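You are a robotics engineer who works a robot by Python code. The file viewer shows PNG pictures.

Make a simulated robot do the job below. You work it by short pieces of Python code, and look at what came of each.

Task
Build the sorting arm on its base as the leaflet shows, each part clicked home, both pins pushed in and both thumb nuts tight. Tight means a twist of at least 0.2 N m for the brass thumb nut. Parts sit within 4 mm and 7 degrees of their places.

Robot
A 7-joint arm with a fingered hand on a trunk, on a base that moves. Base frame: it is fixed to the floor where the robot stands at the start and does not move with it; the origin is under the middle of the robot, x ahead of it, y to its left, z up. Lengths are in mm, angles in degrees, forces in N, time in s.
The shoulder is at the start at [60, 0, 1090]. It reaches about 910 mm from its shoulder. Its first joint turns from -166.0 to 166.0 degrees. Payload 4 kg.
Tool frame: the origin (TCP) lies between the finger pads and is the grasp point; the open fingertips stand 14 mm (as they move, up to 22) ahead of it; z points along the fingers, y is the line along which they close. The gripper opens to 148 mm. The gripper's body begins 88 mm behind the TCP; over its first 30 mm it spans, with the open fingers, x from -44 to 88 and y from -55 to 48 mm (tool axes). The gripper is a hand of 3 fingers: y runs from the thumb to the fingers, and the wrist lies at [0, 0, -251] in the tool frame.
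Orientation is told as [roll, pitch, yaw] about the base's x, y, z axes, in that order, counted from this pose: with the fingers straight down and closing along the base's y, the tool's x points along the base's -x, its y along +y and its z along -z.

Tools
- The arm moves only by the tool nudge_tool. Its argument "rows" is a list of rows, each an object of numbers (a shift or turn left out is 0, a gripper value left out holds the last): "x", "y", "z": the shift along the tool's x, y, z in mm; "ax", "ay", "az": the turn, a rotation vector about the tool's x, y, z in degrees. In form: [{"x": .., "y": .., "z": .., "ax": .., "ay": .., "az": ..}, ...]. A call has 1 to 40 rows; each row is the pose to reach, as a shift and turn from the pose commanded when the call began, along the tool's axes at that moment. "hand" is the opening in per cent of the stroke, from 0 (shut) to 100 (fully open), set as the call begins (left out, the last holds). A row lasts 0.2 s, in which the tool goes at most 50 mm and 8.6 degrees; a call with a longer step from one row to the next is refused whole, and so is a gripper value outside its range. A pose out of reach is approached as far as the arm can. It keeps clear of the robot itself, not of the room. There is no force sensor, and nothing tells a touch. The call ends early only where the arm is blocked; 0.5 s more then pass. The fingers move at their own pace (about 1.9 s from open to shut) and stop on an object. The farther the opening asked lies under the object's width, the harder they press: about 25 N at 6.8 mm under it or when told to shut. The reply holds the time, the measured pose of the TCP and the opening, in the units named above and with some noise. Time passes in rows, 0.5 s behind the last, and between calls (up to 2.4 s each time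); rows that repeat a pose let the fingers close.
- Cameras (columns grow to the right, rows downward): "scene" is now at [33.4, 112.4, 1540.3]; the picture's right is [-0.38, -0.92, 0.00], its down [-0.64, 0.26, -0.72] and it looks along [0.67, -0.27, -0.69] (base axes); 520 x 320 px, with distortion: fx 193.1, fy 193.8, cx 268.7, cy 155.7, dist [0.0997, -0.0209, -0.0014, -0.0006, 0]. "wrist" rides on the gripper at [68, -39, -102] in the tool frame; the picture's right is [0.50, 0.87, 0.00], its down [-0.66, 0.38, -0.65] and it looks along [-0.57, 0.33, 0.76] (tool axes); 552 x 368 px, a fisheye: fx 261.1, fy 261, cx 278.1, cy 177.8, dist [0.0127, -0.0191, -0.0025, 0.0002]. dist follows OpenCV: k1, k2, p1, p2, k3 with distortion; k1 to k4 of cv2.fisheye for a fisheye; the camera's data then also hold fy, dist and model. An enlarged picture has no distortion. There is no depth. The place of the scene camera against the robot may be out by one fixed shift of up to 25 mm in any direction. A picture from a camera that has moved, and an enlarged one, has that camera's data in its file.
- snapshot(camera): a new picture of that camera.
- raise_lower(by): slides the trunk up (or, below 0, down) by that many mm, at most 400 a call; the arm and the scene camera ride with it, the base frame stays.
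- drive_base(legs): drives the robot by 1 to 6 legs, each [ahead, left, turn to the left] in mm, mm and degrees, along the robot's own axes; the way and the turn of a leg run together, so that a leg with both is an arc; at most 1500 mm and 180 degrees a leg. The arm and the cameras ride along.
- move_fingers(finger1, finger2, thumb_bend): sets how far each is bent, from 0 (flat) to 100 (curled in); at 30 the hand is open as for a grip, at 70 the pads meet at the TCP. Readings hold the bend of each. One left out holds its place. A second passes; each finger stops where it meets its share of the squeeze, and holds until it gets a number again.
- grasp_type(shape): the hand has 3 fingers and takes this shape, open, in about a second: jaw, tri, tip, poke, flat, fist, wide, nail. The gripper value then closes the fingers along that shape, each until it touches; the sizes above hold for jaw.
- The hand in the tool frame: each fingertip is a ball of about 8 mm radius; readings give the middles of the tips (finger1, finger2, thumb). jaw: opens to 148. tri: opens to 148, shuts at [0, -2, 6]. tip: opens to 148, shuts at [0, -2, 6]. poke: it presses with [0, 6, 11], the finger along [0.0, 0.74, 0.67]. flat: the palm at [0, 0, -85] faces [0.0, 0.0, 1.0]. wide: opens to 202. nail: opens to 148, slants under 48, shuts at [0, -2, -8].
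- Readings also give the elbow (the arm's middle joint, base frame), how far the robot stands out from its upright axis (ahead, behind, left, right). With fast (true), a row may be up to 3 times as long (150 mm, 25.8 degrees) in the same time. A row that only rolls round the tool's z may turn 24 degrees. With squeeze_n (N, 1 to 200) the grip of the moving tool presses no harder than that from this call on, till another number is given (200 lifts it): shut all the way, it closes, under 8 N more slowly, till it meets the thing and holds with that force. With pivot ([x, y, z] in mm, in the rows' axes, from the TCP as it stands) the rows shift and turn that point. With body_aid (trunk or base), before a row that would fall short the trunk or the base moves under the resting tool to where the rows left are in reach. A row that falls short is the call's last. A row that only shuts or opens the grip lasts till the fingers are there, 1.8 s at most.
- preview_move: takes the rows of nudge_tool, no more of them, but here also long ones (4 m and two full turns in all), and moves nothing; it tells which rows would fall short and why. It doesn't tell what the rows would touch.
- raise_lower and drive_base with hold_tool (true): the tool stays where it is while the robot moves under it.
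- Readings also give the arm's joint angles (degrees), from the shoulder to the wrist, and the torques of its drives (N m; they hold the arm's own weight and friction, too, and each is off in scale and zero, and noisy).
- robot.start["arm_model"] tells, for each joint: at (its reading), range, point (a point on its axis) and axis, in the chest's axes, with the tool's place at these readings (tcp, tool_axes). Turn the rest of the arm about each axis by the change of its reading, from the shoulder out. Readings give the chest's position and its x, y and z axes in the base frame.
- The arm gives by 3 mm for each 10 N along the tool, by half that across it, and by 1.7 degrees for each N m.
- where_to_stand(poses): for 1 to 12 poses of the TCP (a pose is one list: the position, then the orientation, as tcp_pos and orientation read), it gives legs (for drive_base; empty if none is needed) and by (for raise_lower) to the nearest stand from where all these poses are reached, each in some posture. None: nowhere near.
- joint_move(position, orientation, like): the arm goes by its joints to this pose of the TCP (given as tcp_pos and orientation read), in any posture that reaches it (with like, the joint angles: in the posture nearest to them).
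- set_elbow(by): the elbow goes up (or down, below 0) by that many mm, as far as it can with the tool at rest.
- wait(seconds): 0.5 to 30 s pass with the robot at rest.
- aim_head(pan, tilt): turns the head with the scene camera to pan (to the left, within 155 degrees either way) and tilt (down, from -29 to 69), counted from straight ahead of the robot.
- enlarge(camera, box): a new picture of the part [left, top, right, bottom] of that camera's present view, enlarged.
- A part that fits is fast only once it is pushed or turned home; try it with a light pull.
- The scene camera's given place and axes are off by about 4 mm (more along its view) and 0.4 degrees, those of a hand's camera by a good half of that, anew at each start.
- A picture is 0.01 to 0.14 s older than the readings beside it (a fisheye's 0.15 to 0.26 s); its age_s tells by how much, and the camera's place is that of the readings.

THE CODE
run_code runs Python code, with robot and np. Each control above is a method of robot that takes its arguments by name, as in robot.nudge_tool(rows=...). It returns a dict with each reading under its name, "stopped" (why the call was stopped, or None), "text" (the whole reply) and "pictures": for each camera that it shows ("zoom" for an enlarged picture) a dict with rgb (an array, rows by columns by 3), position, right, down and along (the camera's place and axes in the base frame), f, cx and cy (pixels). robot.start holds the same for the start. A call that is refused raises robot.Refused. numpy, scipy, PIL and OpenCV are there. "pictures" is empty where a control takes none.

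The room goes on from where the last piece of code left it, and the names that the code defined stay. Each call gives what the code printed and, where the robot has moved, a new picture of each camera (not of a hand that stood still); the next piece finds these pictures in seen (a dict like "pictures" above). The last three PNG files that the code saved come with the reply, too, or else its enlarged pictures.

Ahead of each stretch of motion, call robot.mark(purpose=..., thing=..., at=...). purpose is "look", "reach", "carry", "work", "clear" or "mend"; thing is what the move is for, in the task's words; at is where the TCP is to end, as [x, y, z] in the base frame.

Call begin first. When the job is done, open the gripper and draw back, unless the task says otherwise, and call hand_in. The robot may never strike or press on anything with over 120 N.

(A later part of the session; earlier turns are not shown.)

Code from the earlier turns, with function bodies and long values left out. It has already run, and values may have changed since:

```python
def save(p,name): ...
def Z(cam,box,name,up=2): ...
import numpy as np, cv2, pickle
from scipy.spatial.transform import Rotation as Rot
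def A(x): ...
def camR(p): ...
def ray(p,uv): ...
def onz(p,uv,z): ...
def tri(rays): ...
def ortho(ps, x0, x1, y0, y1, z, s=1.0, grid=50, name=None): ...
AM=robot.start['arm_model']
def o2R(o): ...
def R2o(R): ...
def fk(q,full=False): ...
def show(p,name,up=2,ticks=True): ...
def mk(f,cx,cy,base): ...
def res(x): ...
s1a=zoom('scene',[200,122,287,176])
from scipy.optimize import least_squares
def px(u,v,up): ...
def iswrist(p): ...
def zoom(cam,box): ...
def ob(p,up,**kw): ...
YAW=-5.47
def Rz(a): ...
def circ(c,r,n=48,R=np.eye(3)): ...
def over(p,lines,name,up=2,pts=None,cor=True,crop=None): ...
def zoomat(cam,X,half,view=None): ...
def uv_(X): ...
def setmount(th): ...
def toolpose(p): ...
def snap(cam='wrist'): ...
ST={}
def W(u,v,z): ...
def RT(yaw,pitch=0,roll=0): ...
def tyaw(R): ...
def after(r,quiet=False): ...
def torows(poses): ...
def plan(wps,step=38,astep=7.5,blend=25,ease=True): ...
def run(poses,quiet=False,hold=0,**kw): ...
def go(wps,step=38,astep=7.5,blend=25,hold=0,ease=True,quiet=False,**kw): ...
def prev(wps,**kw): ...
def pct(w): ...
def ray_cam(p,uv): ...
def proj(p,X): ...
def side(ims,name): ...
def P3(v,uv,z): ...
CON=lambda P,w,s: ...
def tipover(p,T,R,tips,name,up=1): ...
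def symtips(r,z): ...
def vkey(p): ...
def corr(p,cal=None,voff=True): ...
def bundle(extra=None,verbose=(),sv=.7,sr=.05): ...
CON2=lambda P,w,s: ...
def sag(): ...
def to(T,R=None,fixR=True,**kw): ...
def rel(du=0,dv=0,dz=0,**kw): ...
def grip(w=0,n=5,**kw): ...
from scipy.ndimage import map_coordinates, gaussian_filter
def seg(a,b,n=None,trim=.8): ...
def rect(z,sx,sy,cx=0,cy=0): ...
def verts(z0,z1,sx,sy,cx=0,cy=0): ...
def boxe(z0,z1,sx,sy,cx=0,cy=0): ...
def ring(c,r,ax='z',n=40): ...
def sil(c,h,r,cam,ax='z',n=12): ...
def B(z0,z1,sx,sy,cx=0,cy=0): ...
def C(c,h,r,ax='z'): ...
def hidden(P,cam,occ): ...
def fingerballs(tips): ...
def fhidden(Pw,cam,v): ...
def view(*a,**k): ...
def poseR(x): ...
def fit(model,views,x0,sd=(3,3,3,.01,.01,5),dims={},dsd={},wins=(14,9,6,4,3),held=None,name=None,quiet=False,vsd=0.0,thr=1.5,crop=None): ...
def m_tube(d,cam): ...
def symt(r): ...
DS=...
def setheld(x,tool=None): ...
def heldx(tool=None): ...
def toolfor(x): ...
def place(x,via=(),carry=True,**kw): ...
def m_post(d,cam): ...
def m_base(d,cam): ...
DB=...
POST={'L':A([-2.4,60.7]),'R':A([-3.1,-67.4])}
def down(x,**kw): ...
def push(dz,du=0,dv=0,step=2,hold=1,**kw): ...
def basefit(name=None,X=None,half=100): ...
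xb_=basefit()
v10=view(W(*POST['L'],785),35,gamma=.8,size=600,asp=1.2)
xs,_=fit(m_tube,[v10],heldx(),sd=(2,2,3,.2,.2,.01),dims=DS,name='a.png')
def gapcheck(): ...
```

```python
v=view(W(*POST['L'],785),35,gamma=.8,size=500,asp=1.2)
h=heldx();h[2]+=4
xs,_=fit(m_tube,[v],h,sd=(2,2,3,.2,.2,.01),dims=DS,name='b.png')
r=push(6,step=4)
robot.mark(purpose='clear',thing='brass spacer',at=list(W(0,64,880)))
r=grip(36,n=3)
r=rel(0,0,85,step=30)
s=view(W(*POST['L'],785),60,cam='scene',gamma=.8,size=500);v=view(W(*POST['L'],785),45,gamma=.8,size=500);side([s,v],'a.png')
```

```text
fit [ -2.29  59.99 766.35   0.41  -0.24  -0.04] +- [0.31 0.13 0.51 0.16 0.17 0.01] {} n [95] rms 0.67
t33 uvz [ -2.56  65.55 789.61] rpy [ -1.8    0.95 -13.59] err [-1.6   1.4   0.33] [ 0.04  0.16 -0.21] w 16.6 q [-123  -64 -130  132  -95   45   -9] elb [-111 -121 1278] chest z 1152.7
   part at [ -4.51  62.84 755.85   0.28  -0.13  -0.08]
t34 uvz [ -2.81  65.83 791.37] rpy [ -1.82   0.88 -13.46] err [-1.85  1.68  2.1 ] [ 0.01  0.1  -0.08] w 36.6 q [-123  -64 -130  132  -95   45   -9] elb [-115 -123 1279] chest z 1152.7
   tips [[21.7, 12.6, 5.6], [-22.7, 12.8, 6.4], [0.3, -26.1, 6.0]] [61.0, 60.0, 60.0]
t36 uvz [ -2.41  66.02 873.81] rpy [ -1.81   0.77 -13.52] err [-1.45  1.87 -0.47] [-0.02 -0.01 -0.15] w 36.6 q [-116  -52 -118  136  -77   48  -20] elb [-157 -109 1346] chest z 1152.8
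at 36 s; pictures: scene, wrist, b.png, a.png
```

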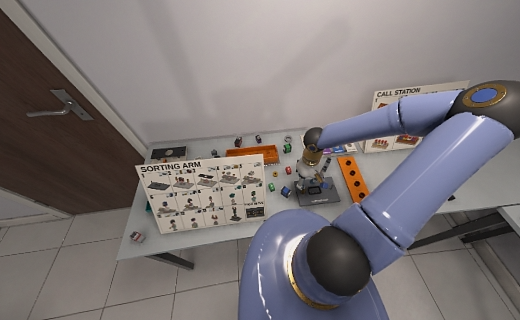

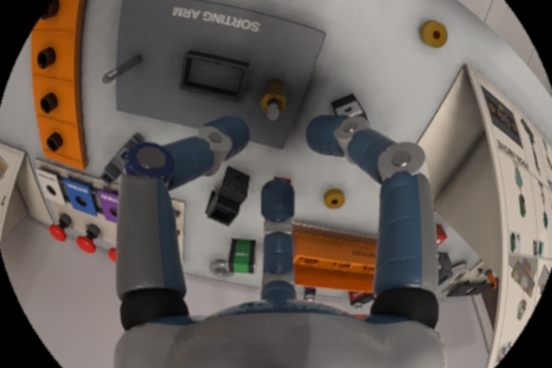

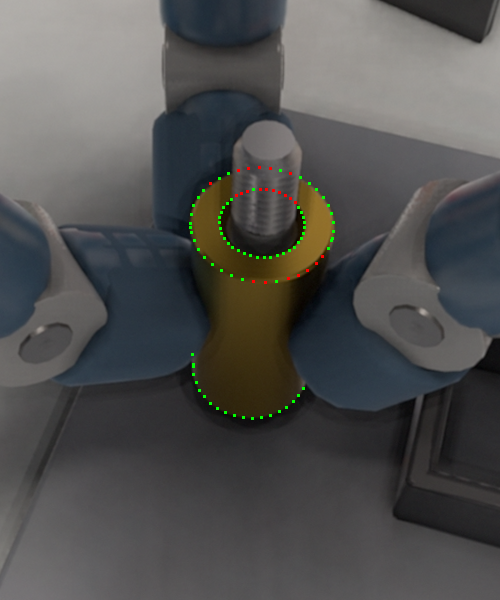

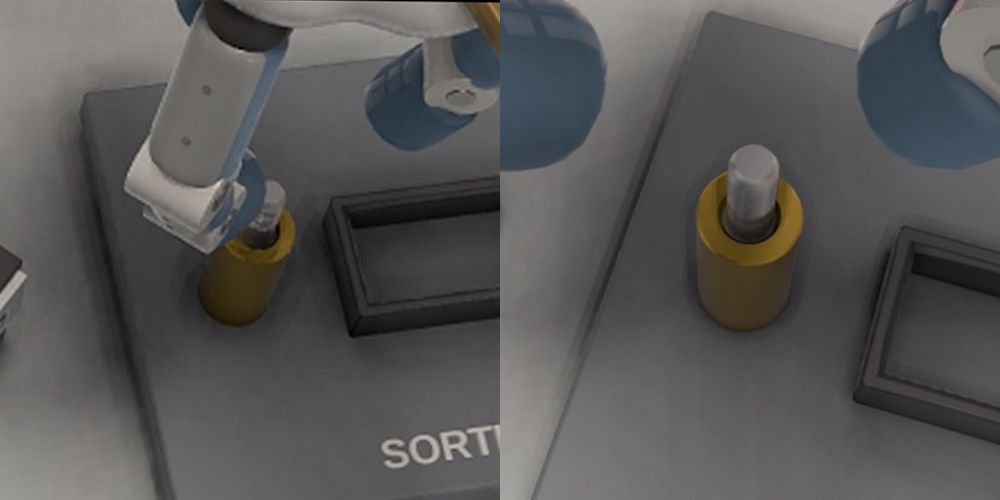

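```python
lib13=r'''
def chest(): 
    r=ST['r'];return A(r['chest position']),A(r['chest axes']).T
def fkw(q,ch=None):
    c,Rc=ch or chest();T,R,P,X=fk(q,True);return c+Rc@T,Rc@R,c+P@Rc.T
def ik(T,R,q0,ch=None,wq=.02):
    q0=A(q0);rng=A(AM['range'])
    def f(q):
        t,r,P=fkw(q,ch);return np.r_[t-T,np.degrees(Rot.from_matrix(r@R.T).as_rotvec())*5,(q-q0)*wq]
    s=least_squares(f,np.clip(q0,rng[:,0]+.1,rng[:,1]-.1),bounds=(rng[:,0],rng[:,1]));return s.x,np.linalg.norm(s.fun[:6])
def sync(r):
    """after a base, trunk or joint move: take the measured pose as the commanded one"""
    p=snap();T,R=toolpose(p);ST['cT'],ST['cR']=T,R;return after(r)
def drive(u,v,head=0,hold=False):
    c,Rc=chest();h=np.degrees(np.arctan2(Rc[1,0],Rc[0,0]));t=YAW+head-h;d=Rz(-(h+t/2))@(W(u,v,0)-c)
    h0=h;r=robot.drive_base(legs=[[float(d[0]),float(d[1]),float(t)]],**({'hold_tool':True} if hold else {}))
    c2,Rc2=A(r['chest position']),A(r['chest axes']).T;h1=np.degrees(np.arctan2(Rc2[1,0],Rc2[0,0]))
    if not hold:
        M=Rz(h1-h0);ST['cT']=c2*[1,1,0]+M@(ST['cT']-c*[1,1,0]);ST['cR']=M@ST['cR']
    after(r);print('   robot',uv_(c2),h1-YAW);return r
'''
open('lib13.py','w').write(lib13); exec(lib13)
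q0=A(ST['r']['joint angles'])
Tg,Rg=W(130,110,1120),RT(-30)
qa,e=ik(W(20,40,1000),RT(-20),q0);print(qa,e)
for like in ([0,20,0,80,0,80,-30],[30,30,40,80,-30,80,-30]):
    qg,e=ik(Tg,Rg,like);print(qg,e,uv_(fkw(qg)[2][3]))
    for qs in (q0,):
        for s in np.linspace(0,1,7):
            t,r_,P=fkw(qs+(qg-qs)*s);print('  ',uv_(t),tyaw(r_),'elb',uv_(P[3]))
```

```text
[-97.5  -47.71 -92.67 129.06 -55.88  63.21 -32.86] 0.006436607406983754
[  5.13  15.36   3.42  98.49  -0.99  66.18 -61.45] 0.006023438220575742 [-180.47  118.47 1467.9 ]
   [ -0.96  63.74 875.05] [ -1.71   0.81 -13.49] elb [-156.25 -108.53 1345.24]
   [ 59.14  -2.45 999.86] [ -0.45 -12.1  -25.57] elb [-247.37  -92.79 1403.67]
   [  71.7   -37.53 1118.92] [ -0.75 -21.72 -32.83] elb [-310.68  -36.48 1449.11]
   [  72.81  -26.24 1196.68] [ -3.66 -26.3  -34.62] elb [-329.44   37.75 1478.47]
   [  86.21   14.41 1213.56] [ -7.35 -23.88 -32.79] elb [-302.64  101.85 1490.56]
   [ 109.14   62.13 1176.43] [ -7.33 -14.27 -30.91] elb [-244.89  132.43 1486.23]
   [ 130.  110. 1120.] [ -0.   0. -30.] elb [-180.47  118.47 1467.9 ]
[ 41.48  21.24  49.44  98.49 -17.24  68.25 -47.52] 0.007648098478207141 [-178.22   52.79 1458.12]
   [ -0.96  63.74 875.05] [ -1.71   0.81 -13.49] elb [-156.25 -108.53 1345.24]
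   [  74.64  -13.8  1036.28] [  0.07 -18.69 -26.85] elb [-270.52  -89.54 1410.6 ]
   [  80.09  -46.47 1180.42] [ -3.35 -32.76 -32.82] elb [-339.69  -13.67 1458.68]
   [  81.64  -19.46 1246.79] [-12.34 -37.42 -30.42] elb [-340.85   74.3  1485.34]
   [ 102.1    25.65 1222.82] [-18.78 -30.51 -26.88] elb [-287.01  126.67 1491.09]
   [ 119.83   67.38 1153.94] [-14.95 -15.82 -27.83] elb [-217.91  117.62 1480.15]
   [ 130.  110. 1120.] [ -0.   0. -30.] elb [-178.22   52.79 1458.12]
at 36 s; pictures: none, as the robot has not moved
```

```python
robot.mark(purpose='reach',thing='red base servo',at=list(W(318,340,775)))
Tg,Rg=W(130,110,1090),RT(-30)
qg,e=ik(Tg,Rg,[20,20,25,100,-10,66,-55]);print(qg)
r=robot.joint_move(position=[float(x) for x in Tg],orientation=[float(x) for x in R2o(Rg)],like=[float(x) for x in qg])
ST['cT'],ST['cR']=Tg,Rg;after(r)
if not r['stopped'] and ST['T'][2]>1080:
    r=drive(-327,385)
    print(r['text'])
```

```text
[ 22.18  18.38  24.22 101.66  -8.45  61.75 -55.06]
t40 uvz [ 130.68  113.43 1088.79] rpy [ -0.07   0.05 -30.02] err [ 0.68  3.43 -1.21] [-0.03  0.08 -0.02] w 36.6 q [ 22  18  24 101  -9  62 -55] elb [-172   89 1459] chest z 1152.4
t42 uvz [ 167.52  373.19 1088.49] rpy [ -0.08   0.05 -29.73] err [ 1.12  3.37 -1.51] [-0.05  0.08 -0.01] w 36.6 q [ 22  18  24 102  -8  62 -55] elb [-135  347 1461] chest z 1151.6
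   robot [-328.19  384.97 1151.6 ] 0.24911707269659455
clock: 42.1
tcp_pos: [616.6, -257.3, 1089.8]
orientation: [0.0, -0.1, -35.2]
grip_width: 36.6
shape: jaw
bend: [61.0, 60.0, 60.0]
fingertips: [[21.7, 12.6, 5.6], [-22.7, 12.8, 6.4], [0.3, -26.1, 6.0]]
joint angles: [22.2, 18.4, 24.4, 101.5, -8.5, 61.8, -54.9]
joint torques: [-0.36, -12.21, 1.43, -5.61, -0.03, 0.02, 0.06]
elbow: [312.5, -250.5, 1461.1]
trunk travel left (down, up): [-587.0, 3.0]
robot x, y, heading: [124.1, -195.4, -5.3]
stands out: [562.0, 332.0, 327.0, 317.0]
chest position: [124.0, -194.5, 1151.6]
chest axes: [[0.9959, -0.091, -0.0002], [0.091, 0.9959, -0.0003], [0.0002, 0.0003, 1.0]]
head pan, tilt: [-8.1, 55.0]
at 42 s; pictures: scene, wrist
```

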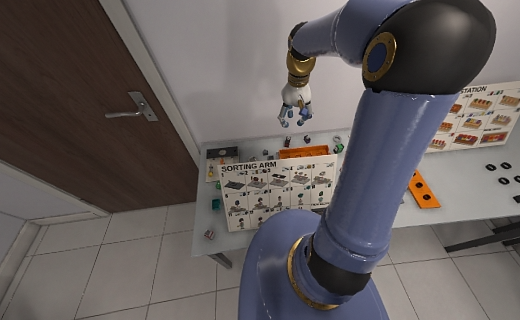

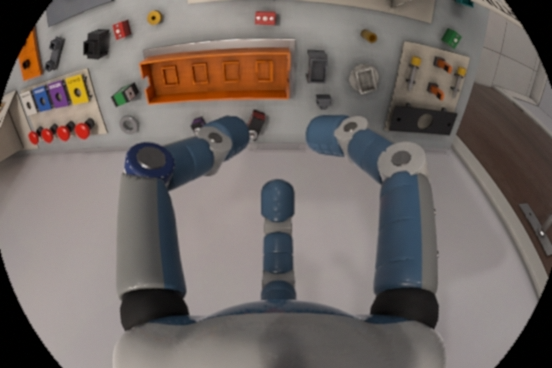

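```python
ST['cT']=ST['cT']+Rz(YAW)@A([.7,2.6,-.5])
v11=view(W(215,590,760),190,size=1300,gamma=.8,asp=.75,name='a.png')
v12=view(W(270,330,760),140,size=900,gamma=.8,asp=.75,name='b.png')
s11=view(W(250,560,760),230,cam='scene',size=1100,gamma=.8,asp=.5,name='c.png')
```

```text
at 42 s; pictures: a.png, b.png, c.png
```

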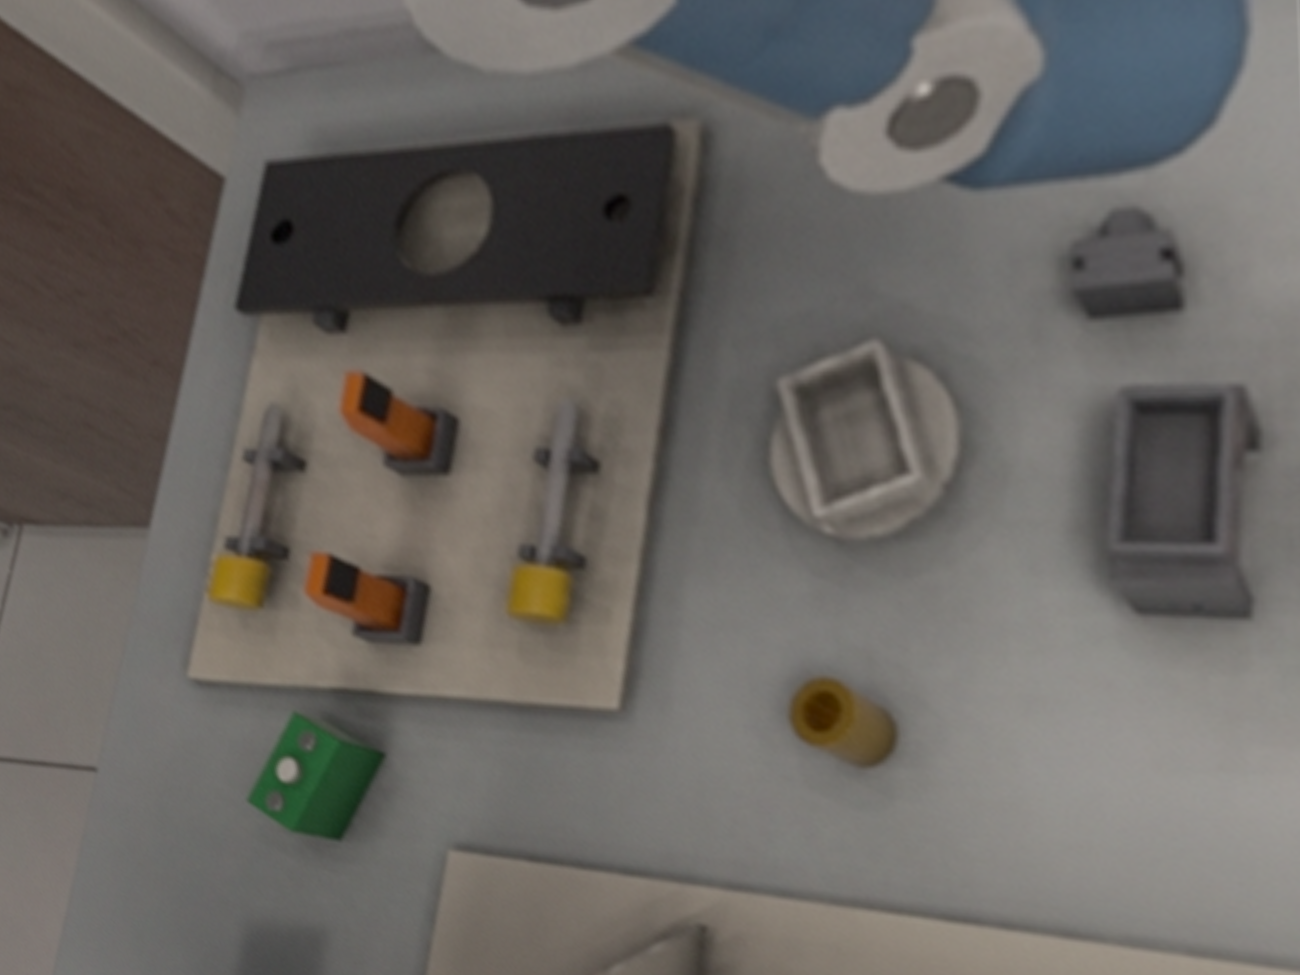

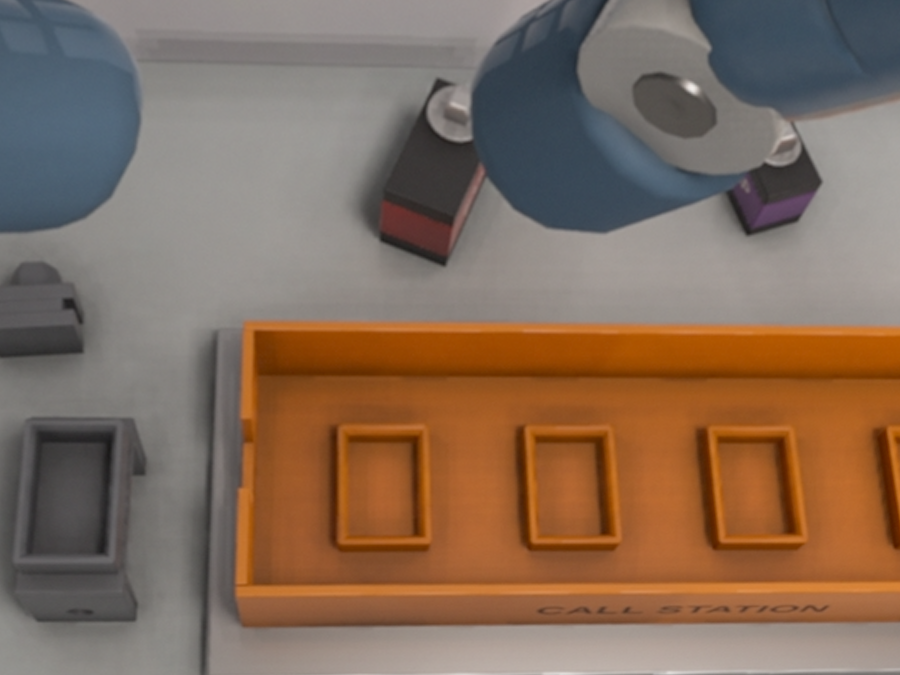

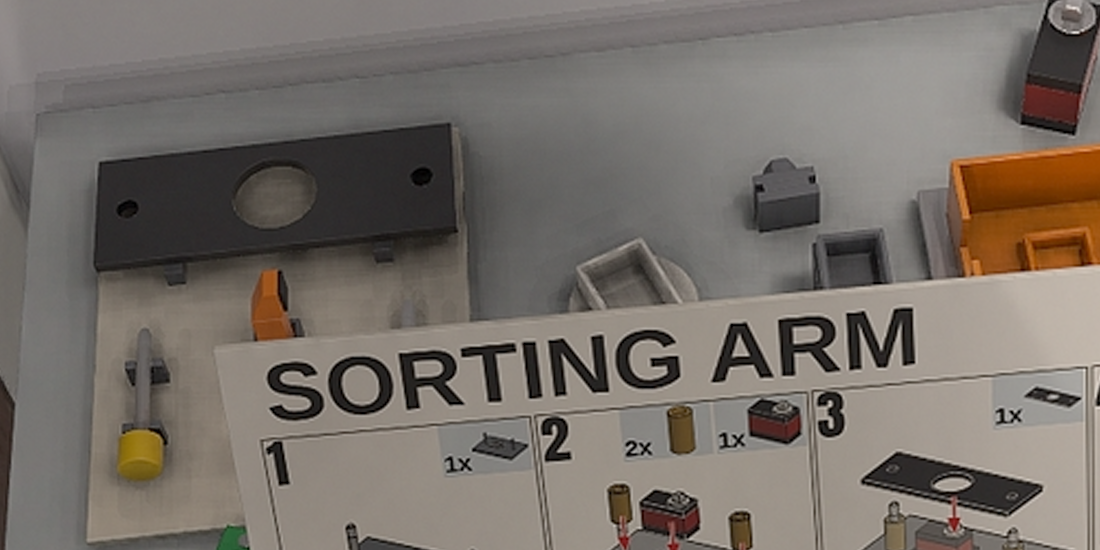

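```python
lib14=r'''
ZT=746.5
def m_servo(d,cam):
    L,Wd,H=d['L'],d['W'],d['H'];c=(d['sx'],0,H)
    E=boxe(0,H,L,Wd)+ring((d['sx'],0,H+d['dh']),d['dr'])+rect(H+d['sh'],d['sw'],d['sw'],d['sx'])
    return E,[B(0,H,L,Wd),C(c,d['dh'],d['dr']),B(H,H+d['sh'],d['sw'],d['sw'],d['sx'])]
def upv(p,up):
    q=dict(p);q['rgb']=cv2.resize(p['rgb'],None,fx=up,fy=up,interpolation=cv2.INTER_CUBIC);q.update(f=p['f']*up,cx=(p['cx']+.5)*up-.5,cy=(p['cy']+.5)*up-.5);return q
def U(v,uv,z): return uv_(P3(v,uv,z))
def bend(r): return 30+(82-r)/1.85
'''
open('lib14.py','w').write(lib14); exec(lib14)
print('sp2',U(v11,(822,712),ZT+36.5),'turnt',U(v11,(850,428),ZT+28),'br2',U(v11,(1173,470),ZT+50),'pins',U(v11,(540,592),ZT+25),U(v11,(240,580),ZT+25),'leaf foot',U(v11,(450,851),ZT),U(v11,(705,927),1008))
for uv in [(380,240),(446,264)]: print(U(v12,uv,ZT))
for uv in [(383,195),(450,222),(440,79)]: print(U(v12,uv,ZT+32))
s12=view(W(320,340,765),45,cam='scene',size=500,gamma=.8);v12b=view(W(320,340,765),45,size=500,gamma=.8)
DR=dict(L=44,W=23,H=32,sx=10.5,dh=2,dr=10,sw=8,sh=10)
xr,DR=fit(m_servo,[v12b,s12,upv(s1a,3)],[321,337,ZT,0,0,-25],sd=(3,3,1,.01,.01,5),dims=DR,dsd={k:2 for k in DR},wins=(20,14,9,6,4,3),name='a.png',crop=30)
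```

```text
sp2 [148.92 521.42 783.  ] turnt [227.66 524.96 774.5 ] br2 [209.03 436.31 796.5 ] pins [179.9  614.62 771.5 ] [180.26 722.87 771.5 ] leaf foot [105.87 646.34 746.5 ] [  89.22  450.97 1008.  ]
[310.21 350.52 746.5 ]
[301.69 329.02 746.5 ]
[309.69 350.97 778.5 ]
[300.6  330.47 778.5 ]
[352.06 332.09 778.5 ]
fit [320.38 334.79 746.02   0.     0.   -22.95] +- [0.69 0.19 0.95 0.01 0.01 0.35] {'L': 41.15, 'W': 21.7, 'H': 37.87, 'sx': 8.88, 'dh': 1.35, 'dr': 10.82, 'sw': 13.27, 'sh': 10.23} n [60, 108, 131] rms 0.88 voff [ 0.    0.    0.   -1.82  0.27 -1.24 -1.53 -0.92 -1.19]
at 42 s; pictures: a.png
```

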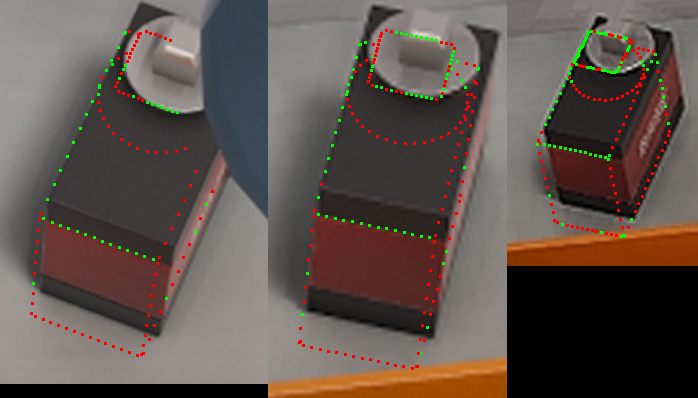

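```python
lib15=r'''
def m_servo(d,cam):
    L,Wd,H=d['L'],d['W'],d['H'];c=(d['sx'],0,H)
    E=boxe(0,H,L,Wd)+rect(d['b0'],L,Wd)+rect(d['b1'],L,Wd)+ring((d['sx'],0,H+d['dh']),d['dr'])+rect(H+d['sh'],d['sw'],d['sw'],d['sx'])
    return E,[B(0,H,L,Wd),C(c,d['dh'],d['dr']),B(H,H+d['sh'],d['sw'],d['sw'],d['sx'])]
def fingers(r1,r2,rt,quiet=False):
    r=robot.move_fingers(finger1=float(bend(r1)),finger2=float(bend(r2)),thumb_bend=float(bend(rt)));after(r,quiet)
    t=A(r['fingertips']);print('   radii',np.hypot(t[:,0],t[:,1]),'z',t[:,2],r['bend']);return r
'''
open('lib15.py','w').write(lib15); exec(lib15)
DR=dict(L=45,W=23,H=32,sx=11,dh=2,dr=9.5,sw=8,sh=10,b0=5,b1=26)
xr,DR=fit(m_servo,[v12b,s12,upv(s1a,3)],[326.5,331,ZT,0,0,-24],sd=(2,2,.5,.01,.01,3),dims=DR,dsd={k:1 for k in DR},wins=(9,6,4,3),name='a.png',crop=30)
yaw=xr[5];off=Rz(yaw)@A([0,8,0])
G=A([xr[0]+off[0],xr[1]+off[1],830])
wps=[(W(260,355,1000),RT(yaw)),(W(*G),RT(yaw))]
prev(wps+[(W(G[0],G[1],775),RT(yaw))]);print(G)
```

```text
fit [326.1  331.58 746.52   0.     0.   -23.22] +- [0.29 0.08 0.48 0.01 0.01 0.14] {'L': 44.67, 'W': 23.74, 'H': 35.1, 'sx': 11.19, 'dh': 2.84, 'dr': 10.05, 'sw': 6.41, 'sh': 10.41, 'b0': 7.41, 'b1': 28.05} n [157, 259, 254] rms 0.62 voff [ 0.    0.    0.   -0.71 -0.56  0.37 -0.09 -1.36 -0.35]
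every row is in reach
fingertips at the last pose, as now bent (base frame): [[762.0, -283.0, 771.0], [801.0, -305.0, 770.0], [762.0, -328.0, 770.0]]
[329.25 338.93 830.  ]
at 42 s; pictures: scene, wrist, a.png
```

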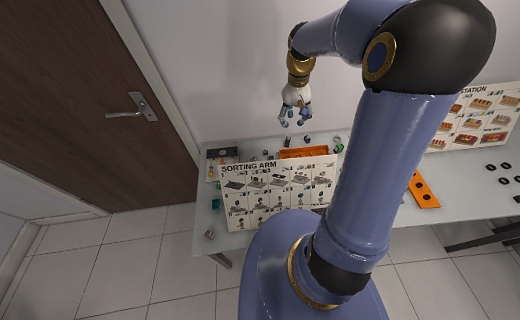

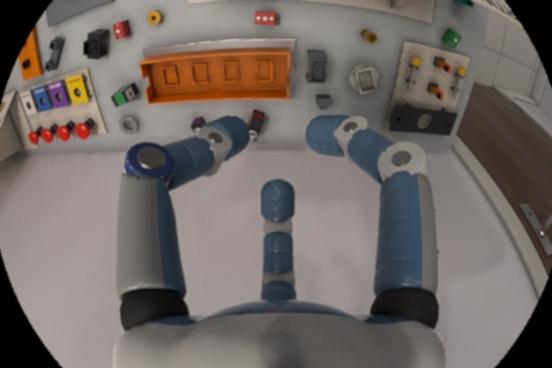

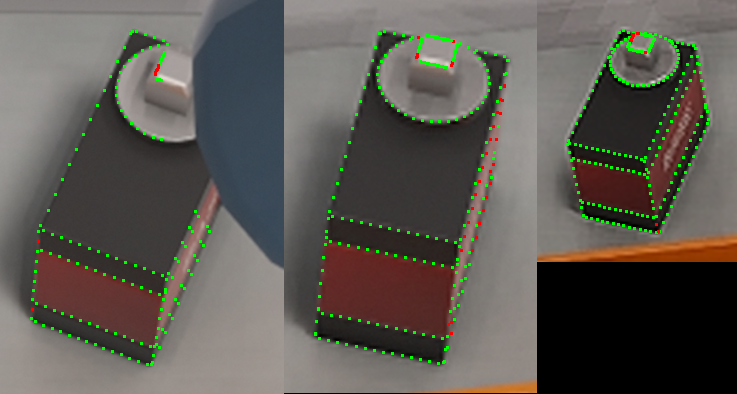

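```python
G[2]=815
r=go([(W(265,355,1000),RT(yaw)),(W(G[0],G[1],850),RT(yaw)),(W(*G),RT(yaw))],hand=pct(53),hold=2);print(r['fingertips'])
v13=view(W(xr[0],xr[1],770),45,size=700,gamma=.8)
xr2,_=fit(m_servo,[v13],xr,sd=(3,3,2,.01,.01,3),dims=DR,wins=(25,16,9,6,4,3),name='a.png')
```

```text
t45 uvz [327.46 339.51 813.52] rpy [  0.28  -0.52 -23.1 ] err [-1.79  0.57 -1.48] [ 0.05 -0.59  0.13] w 52.7 q [ 13  69  17  63 -20  51 -61] elb [  52  320 1239] chest z 1151.8
[[30.1, 17.1, 5.4], [-28.8, 16.9, 6.0], [0.9, -35.0, 5.7]]
fit [326.83 330.9  746.59  -0.     0.   -22.91] +- [0.12 0.04 0.21 0.01 0.01 0.14] {} n [247] rms 0.73
at 45 s; pictures: scene, wrist, a.png
```

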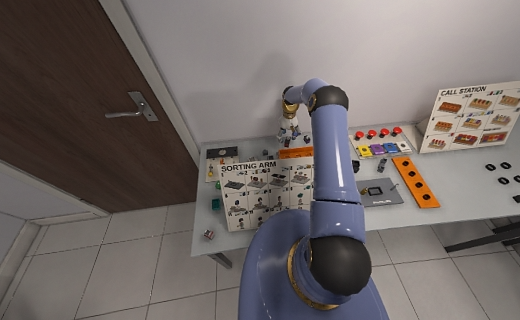

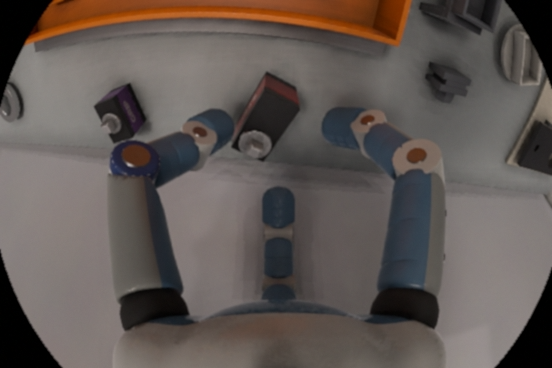

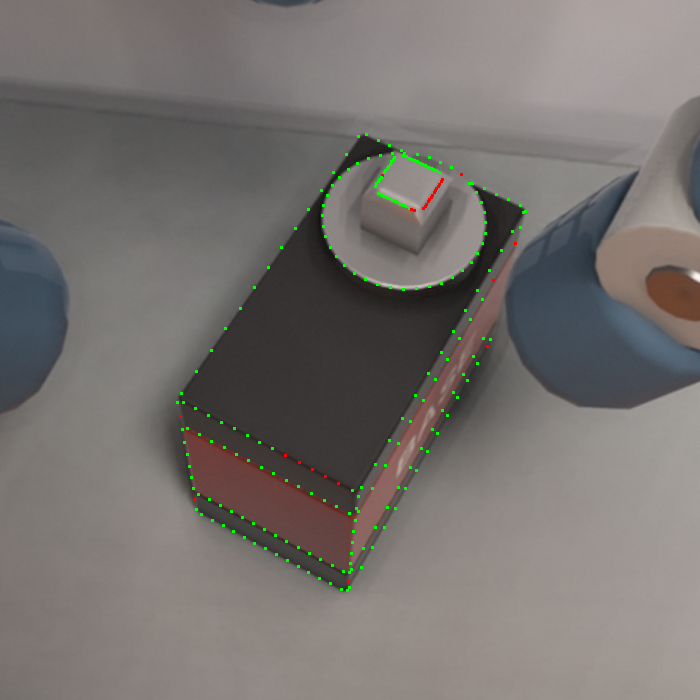

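```python
lib16=r'''
def goal(X,R=None,**kw):
    """shift by (X - measured TCP) seen in the present view; R = commanded orientation"""
    return go([(ST['cT']+W(*X)-ST['T'],ST['cR'] if R is None else R)],**kw)
def at(x,dx,dy,dz):
    return A(x[:3])+Rz(x[5])@A([dx,dy,dz])
'''
open('lib16.py','w').write(lib16); exec(lib16)
r=goal(at(xr2,0,8,32.5),RT(-23,pitch=.35),step=14)
r=fingers(8,8,8)
v14=view(W(xr[0],xr[1],770),45,size=700,gamma=.8)
xr3,_=fit(m_servo,[v14],xr2,sd=(3,3,2,2,2,3),dims=DR,wins=(30,20,12,8,4,3),name='a.png');print(uv_(ST['T']))
```

```text
t47 uvz [328.24 336.76 781.69] rpy [  0.46  -1.22 -22.68] err [-3.49 -0.93  1.12] [-0.05 -1.66  0.33] w 53.4 q [ 13  73  16  61 -21  48 -61] elb [  58  318 1220] chest z 1152.6
t48 uvz [332.97 336.06 782.79] rpy [ -0.3    0.09 -23.07] err [ 1.23 -1.64  2.22] [-0.25 -0.15 -0.07] w 20.4 q [ 13  74  16  57 -21  51 -62] elb [  61  323 1207] chest z 1151.5
   radii [27.05 25.4  11.24] z [12.1 11.5  8.1] [58.0, 59.0, 70.0]
fit [329.73 334.83 749.06   5.26  -6.35 -23.73] +- [0.21 0.18 0.39 0.29 0.38 0.31] {} n [109] rms 0.89
[332.97 336.06 782.79]
at 48 s; pictures: scene, wrist, a.png
```

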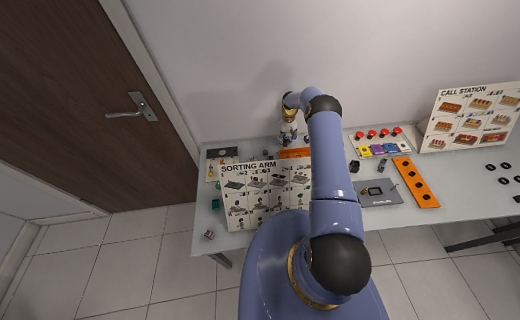

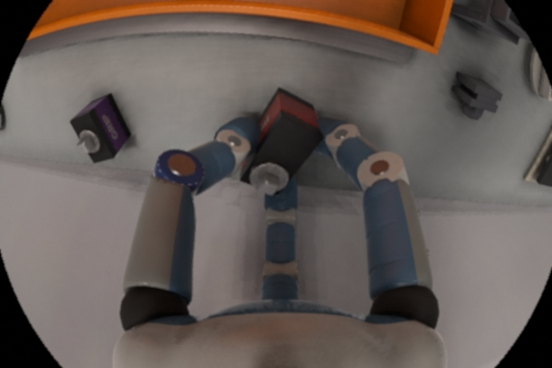

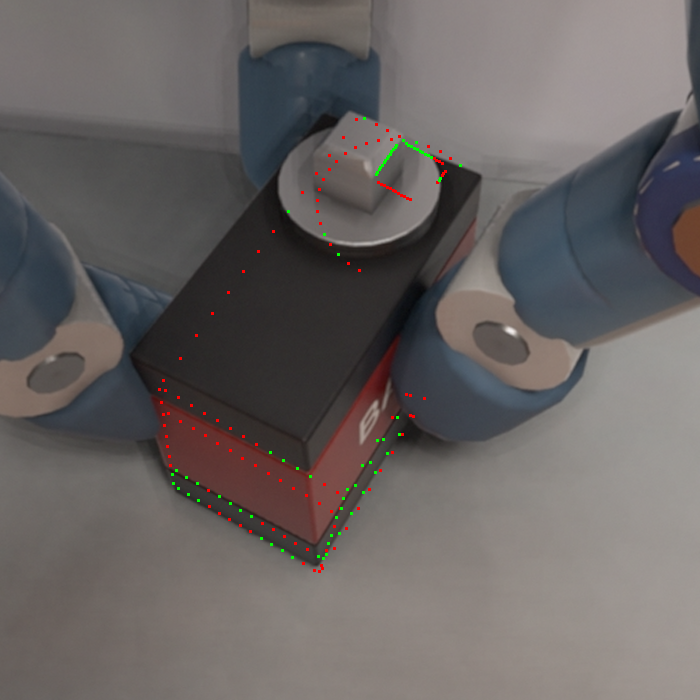

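```python
lib17=r'''
def pnp(v,pts,x0,sd=(20,20,20,10,10,20)):
    q=corr(v);P=A([p for p,_ in pts]);uv=A([u for _,u in pts]);x0=A(x0)
    r=least_squares(lambda x:np.r_[(proj(q,W(*x[:3])+P@poseR(x).T)-uv).ravel()/2,(x-x0)/A(sd)],x0);return r.x
def tipsin(x):
    return (ST['T']+A(ST['r']['fingertips'])@ST['R'].T-W(*x[:3]))@poseR(A(x))
'''
open('lib17.py','w').write(lib17); exec(lib17)
r=after(robot.wait(seconds=.5));print(r['fingertips'],r['bend'])
v14b=view(W(xr[0],xr[1],770),45,size=700,gamma=.8);s14=view(W(xr[0],xr[1],775),50,cam='scene',size=600,gamma=.8)
a,b,H=DR['L']/2,DR['W']/2,DR['H']
x=pnp(v14,[((-a,b,H),(133,355)),((-a,-b,H),(304,441)),((a,-b,H),(480,175)),((a,b,H),(330,115)),((-a,-b,0),(318,566))],xr2);print(x)
xr3,_=fit(m_servo,[v14b,s14],x,sd=(3,3,2,3,3,3),dims=DR,wins=(12,8,4,3),name='a.png');print(tipsin(xr3))
```

```text
t48 uvz [333.46 337.42 781.83] rpy [ -0.23   0.17 -22.98] err [ 1.72 -0.28  1.26] [-0.15 -0.1   0.02] w 21.4 q [ 12  75  16  56 -21  52 -62] elb [  62  325 1209] chest z 1151.5
[[20.6, 16.7, 13.1], [-23.2, 5.5, 11.7], [-0.4, -11.8, 7.2]] [58.0, 60.0, 69.0]
[331.17 334.77 745.25  -2.92   1.31 -23.92]
fit [331.81 334.86 744.35  -2.88   0.84 -22.36] +- [0.35 0.3  0.52 0.46 0.45 0.45] {} n [60, 91] rms 0.69 voff [-0.   -0.   -0.    0.63  0.51  0.35]
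[[-19.77  18.57  25.49]
 [ 23.91   6.84  25.95]
 [  0.96 -10.41  29.82]]
at 48 s; pictures: scene, wrist, a.png
```

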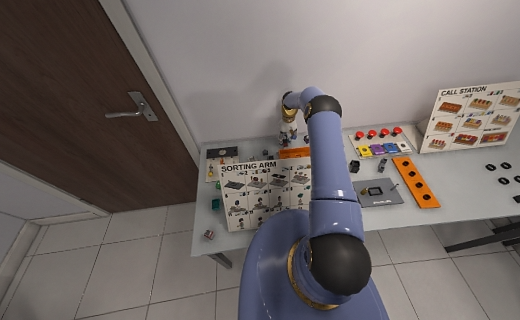

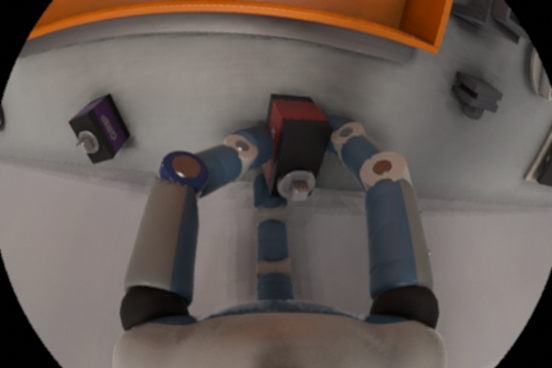

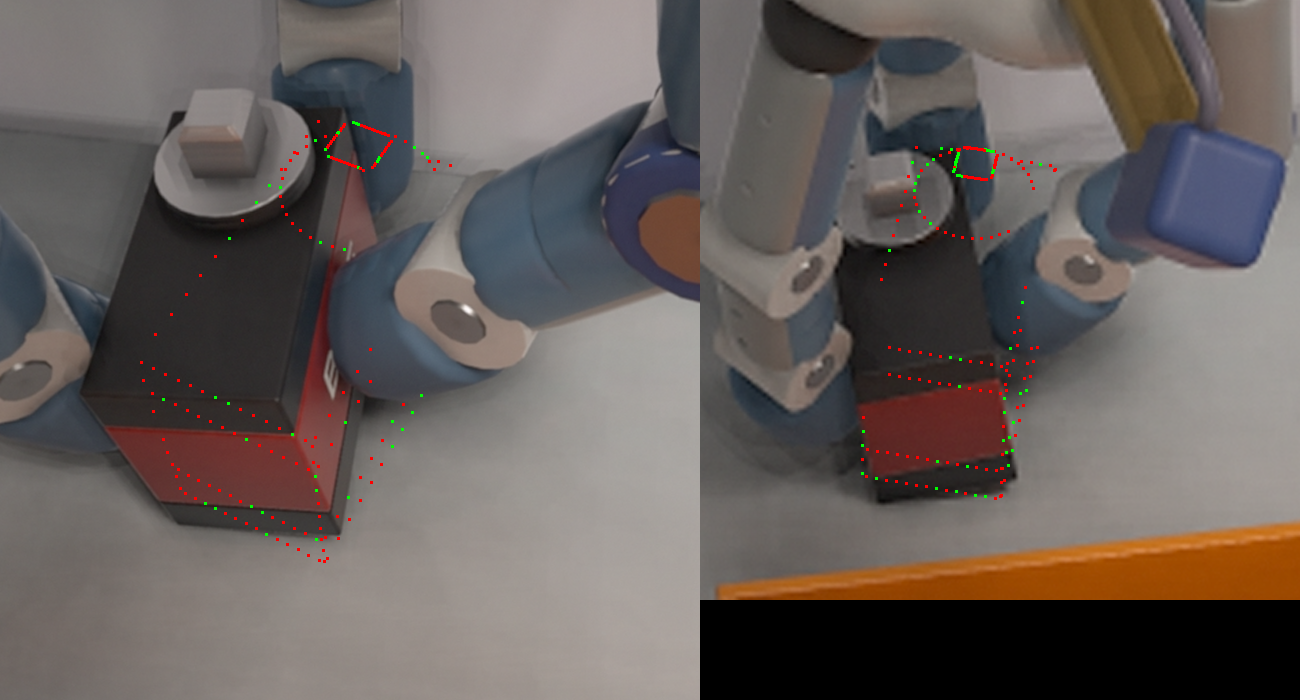

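```python
x=pnp(v14b,[((-a,b,H),(82,392)),((-a,-b,H),(279,399)),((a,-b,H),(344,108)),((a,b,H),(175,112)),((-a,-b,0),(341,535)),((-a,b,0),(178,520))],xr2);print(x)
xr3,_=fit(m_servo,[v14b,s14],x,sd=(3,3,2,3,3,3),dims=DR,wins=(12,8,4,3),name='a.png');print(tipsin(xr3))
```

```text
[331.93 340.81 747.65 -12.47   0.93  -3.01]
fit [330.82 341.12 749.67 -11.79   0.49  -2.59] +- [0.15 0.12 0.2  0.22 0.21 0.18] {} n [203, 203] rms 0.89 voff [ 0.    0.    0.   -1.56 -0.32 -0.42]
[[-10.71  14.92  22.6 ]
 [ 26.42 -10.59  18.59]
 [ -0.96 -19.6   21.46]]
at 48 s; pictures: a.png
```

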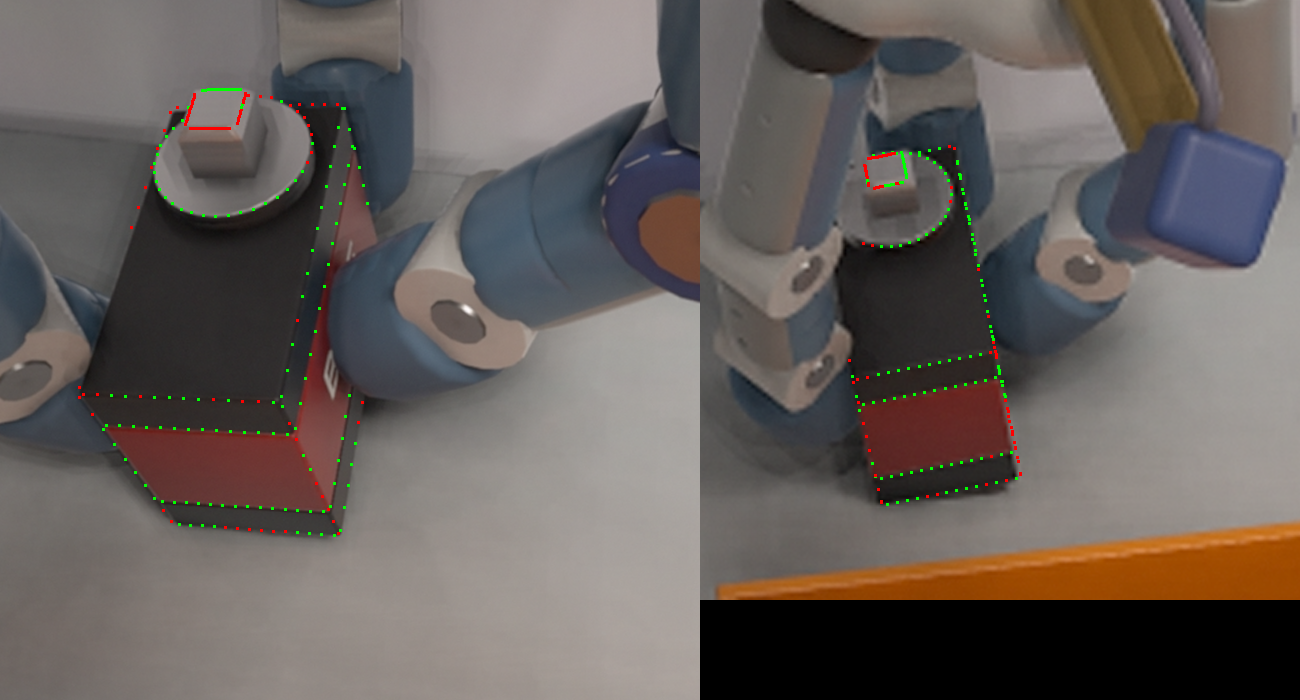

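```python
robot.mark(purpose='mend',thing='red base servo',at=list(W(325,341,779)))
r=rel(-12,0,0,step=5)
r=grip(46,n=5)
v15=view(W(320,340,770),45,size=700,gamma=.8,name='b.png')
x0=[319,341,ZT,0,0,-3]
xr4,_=fit(m_servo,[v15],x0,sd=(4,4,1,.01,.01,6),dims=DR,wins=(40,30,20,12,8,4,3),name='a.png');print(tipsin(xr4))
```

```text
t50 uvz [321.68 338.14 781.42] rpy [ -0.16   0.06 -23.05] err [1.94 0.44 0.85] [-0.12 -0.23 -0.05] w 20.5 q [ 13  72  16  62 -21  49 -61] elb [  55  321 1223] chest z 1151.5
t52 uvz [321.32 336.33 780.97] rpy [ -0.31   0.19 -23.14] err [ 1.59 -1.36  0.4 ] [-0.21 -0.06 -0.14] w 46.7 q [ 13  72  16  62 -21  49 -61] elb [  55  321 1223] chest z 1151.5
   tips [[27.2, 15.1, 5.9], [-27.1, 14.9, 6.1], [-0.3, -30.9, 6.2]] [57.0, 57.0, 57.0]
fit [318.29 343.16 747.49  -0.     0.     3.51] +- [0.12 0.04 0.19 0.01 0.01 0.12] {} n [237] rms 0.71
[[-14.96  18.67  27.58]
 [ 33.48  -5.86  27.21]
 [-11.01 -34.77  27.44]]
at 52 s; pictures: scene, wrist, b.png, a.png
```

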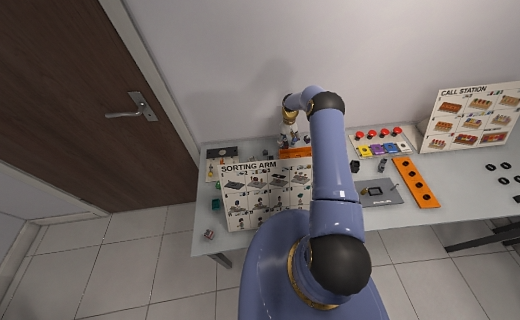

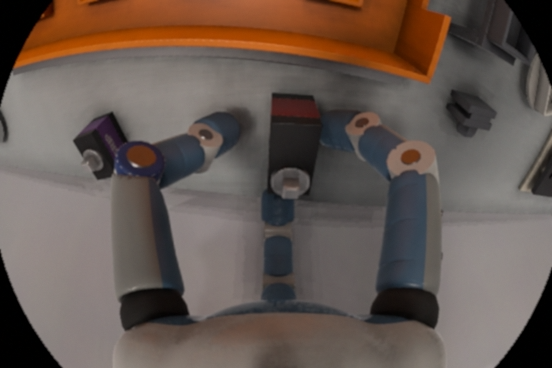

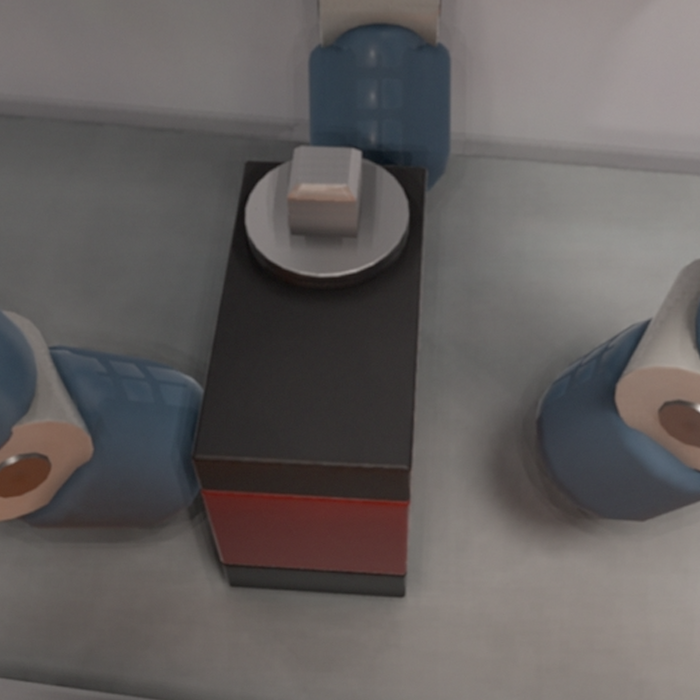

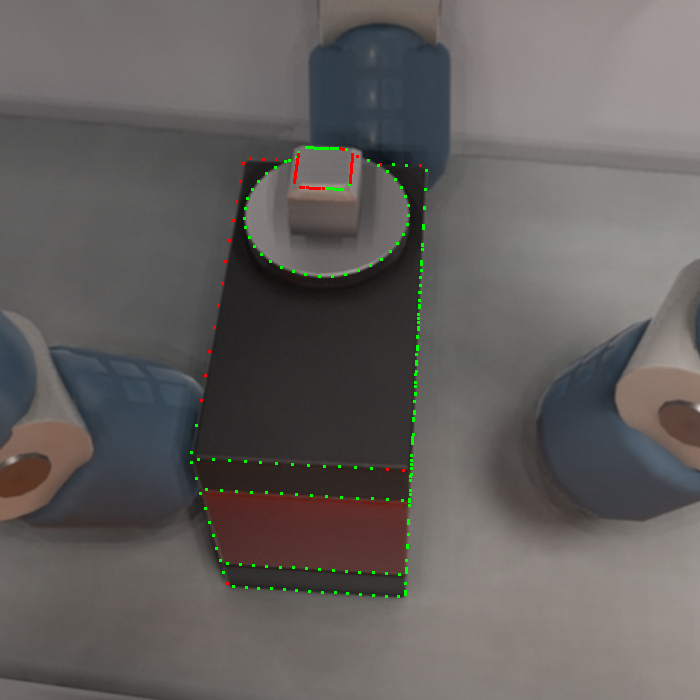

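```python
r=goal(at(xr4,6,0,33),RT(xr4[5]-30),step=5,hold=1)
r=grip(0,n=8,squeeze_n=15)
v16=view(W(320,343,770),45,size=700,gamma=.8)
xr5,_=fit(m_servo,[v16],xr4,sd=(3,3,1,3,3,4),dims=DR,wins=(25,16,10,6,4,3),name='a.png');print(tipsin(xr5))
```

```text
t53 uvz [323.82 346.7  780.38] rpy [  0.14  -0.07 -26.56] err [1.13 1.81 0.28] [ 0.09 -0.12 -0.07] w 46.7 q [ 12  73  16  61 -20  48 -57] elb [  60  323 1218] chest z 1151.5
t56 uvz [323.66 346.34 780.19] rpy [  0.16  -0.07 -26.55] err [0.98 1.45 0.09] [ 0.11 -0.13 -0.06] w 24.4 q [ 12  73  16  61 -20  48 -57] elb [  60  323 1218] chest z 1151.5
   tips [[18.3, 10.8, 5.4], [-16.2, 9.5, 5.0], [-1.0, -19.0, 5.3]] [63.0, 65.0, 63.0]
fit [316.04 349.72 749.5   10.9   -0.04   7.68] +- [0.15 0.21 0.3  0.41 0.23 0.39] {} n [126] rms 0.77
[[ -1.32  19.34  22.11]
 [ 26.53  -0.77  25.66]
 [ -2.04 -15.52  28.82]]
at 56 s; pictures: scene, wrist, a.png
```

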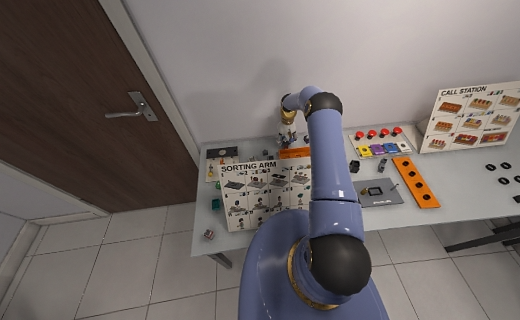

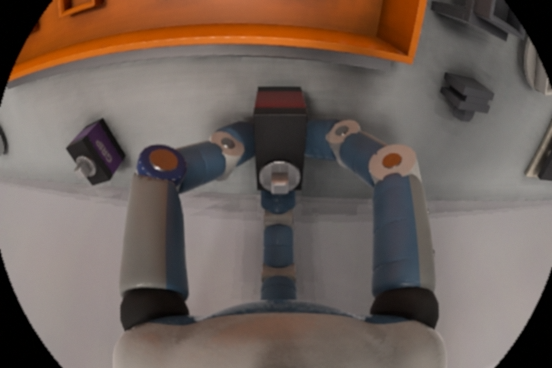

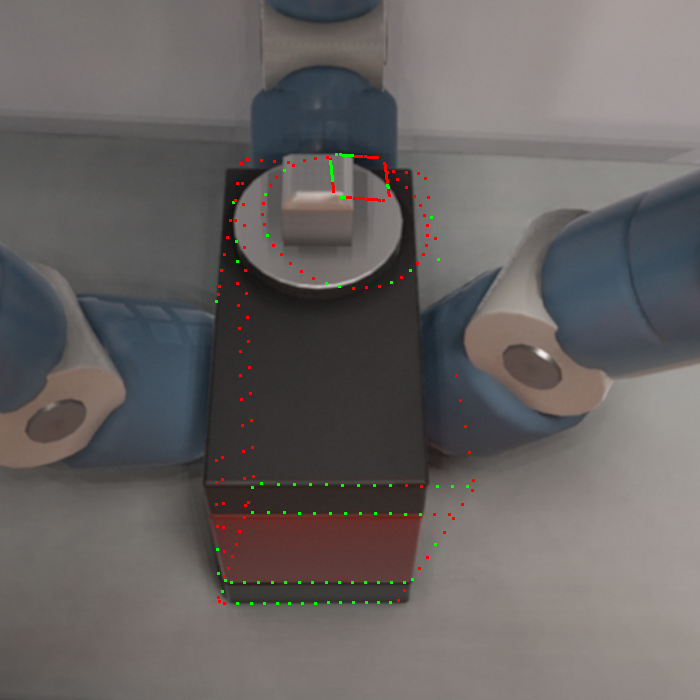

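```python
lib18=r'''
def coarse(model,v,x0,dims,rng=(6,6,0,0,0,8),n=2500,seed=0):
    q=corr(v);g=gaussian_filter(v['rgb'].astype(np.float32),(2,2,0));gy,gx=np.gradient(g,axis=(0,1));x0=A(x0)
    T=W(*x0[:3]);R=poseR(x0);cam=R.T@(q['position']-T);E,occ=model(dims,cam);P=np.concatenate([e[0] for e in E]);D=np.concatenate([e[1] for e in E])
    ok=~hidden(P,cam,occ)&~fhidden(T+P@R.T,q['position'],v);P=P[ok];D=D[ok];H,Wd=g.shape[:2]
    def score(x):
        T=W(*x[:3]);R=poseR(x);Pw=T+P@R.T;uv=proj(q,np.r_[Pw,Pw+D@R.T*.1]);t=uv[len(P):]-uv[:len(P)];uv=uv[:len(P)];t/=np.linalg.norm(t,axis=1,keepdims=True)+1e-9
        i=np.clip(np.round(uv[:,1]).astype(int),0,H-1);j=np.clip(np.round(uv[:,0]).astype(int),0,Wd-1)
        a=np.linalg.norm(-t[:,1:]*gx[i,j]+t[:,:1]*gy[i,j],axis=1);b=np.linalg.norm(t[:,:1]*gx[i,j]+t[:,1:]*gy[i,j],axis=1)
        return np.sqrt(np.clip(a-b,0,10)).mean()
    rs=np.random.RandomState(seed);X=x0+rs.uniform(-1,1,(n,6))*A(rng);S=A([score(x) for x in X])
    for sc in (.15,.06):
        top=X[np.argsort(-S)[:12]];Y=np.repeat(top,50,0)+rs.randn(600,6)*A(rng)*sc;X=np.r_[top,Y];S=A([score(x) for x in X])
    return X[S.argmax()]
def find(model,views,x0,dims,rng=(6,6,0,0,0,8),sd=(2,2,1,.01,.01,3),**kw):
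    x=coarse(model,views[0],x0,dims,rng);x0=A(x0)
    for i in range(6):
        if sd[i]<.1: x[i]=x0[i]
    return fit(model,views,x,sd=sd,dims=dims,wins=kw.pop('wins',(9,6,4,3)),**kw)
'''
open('lib18.py','w').write(lib18); exec(lib18)
xr5,_=find(m_servo,[v16],xr4,DR,rng=(5,6,1,2,2,5),sd=(2,2,1,2,2,3));setheld(xr5);print(tipsin(xr5))
robot.mark(purpose='carry',thing='red base servo',at=list(W(-2.6,1,793)))
r=go([(ST['cT']+Rz(YAW)@A([-10,0,80]),ST['cR'])],step=22,hold=1);print(r['fingertips'])
v17=view(W(*at(heldx(),0,0,20)),45,size=700,gamma=.8)
xh,_=find(m_servo,[v17],heldx(),DR,rng=(2,2,2,3,3,3),sd=(2,2,2,3,3,3),name='a.png');print(heldx(),tipsin(xh))
```

```text
fit [316.57 346.87 748.52   0.13  -0.9    3.24] +- [0.12 0.18 0.19 0.32 0.16 0.22] {} n [203] rms 0.79
held [ 6.62 -2.79 31.66]
[[ -3.03  17.58  26.31]
 [ 26.26  -0.69  26.31]
 [ -1.09 -17.87  26.37]]
t57 uvz [313.71 344.34 858.5 ] rpy [  0.1   -0.1  -26.57] err [ 1.02 -0.55 -1.6 ] [ 0.05 -0.14 -0.08] w 24.4 q [ 14  61  17  70 -19  52 -57] elb [  38  322 1285] chest z 1151.5
[[18.1, 9.5, 5.2], [-14.9, 10.0, 5.2], [-1.0, -19.0, 5.3]]
fit [306.39 344.36 826.97  -0.55  -1.14   3.65] +- [0.12 0.19 0.18 0.32 0.16 0.21] {} n [198] rms 0.76
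[306.63 344.83 826.82   0.06  -0.91   3.22] [[ -3.03  16.55  26.55]
 [ 25.73   0.38  25.88]
 [ -0.87 -17.68  26.02]]
at 57 s; pictures: scene, wrist, a.png
```

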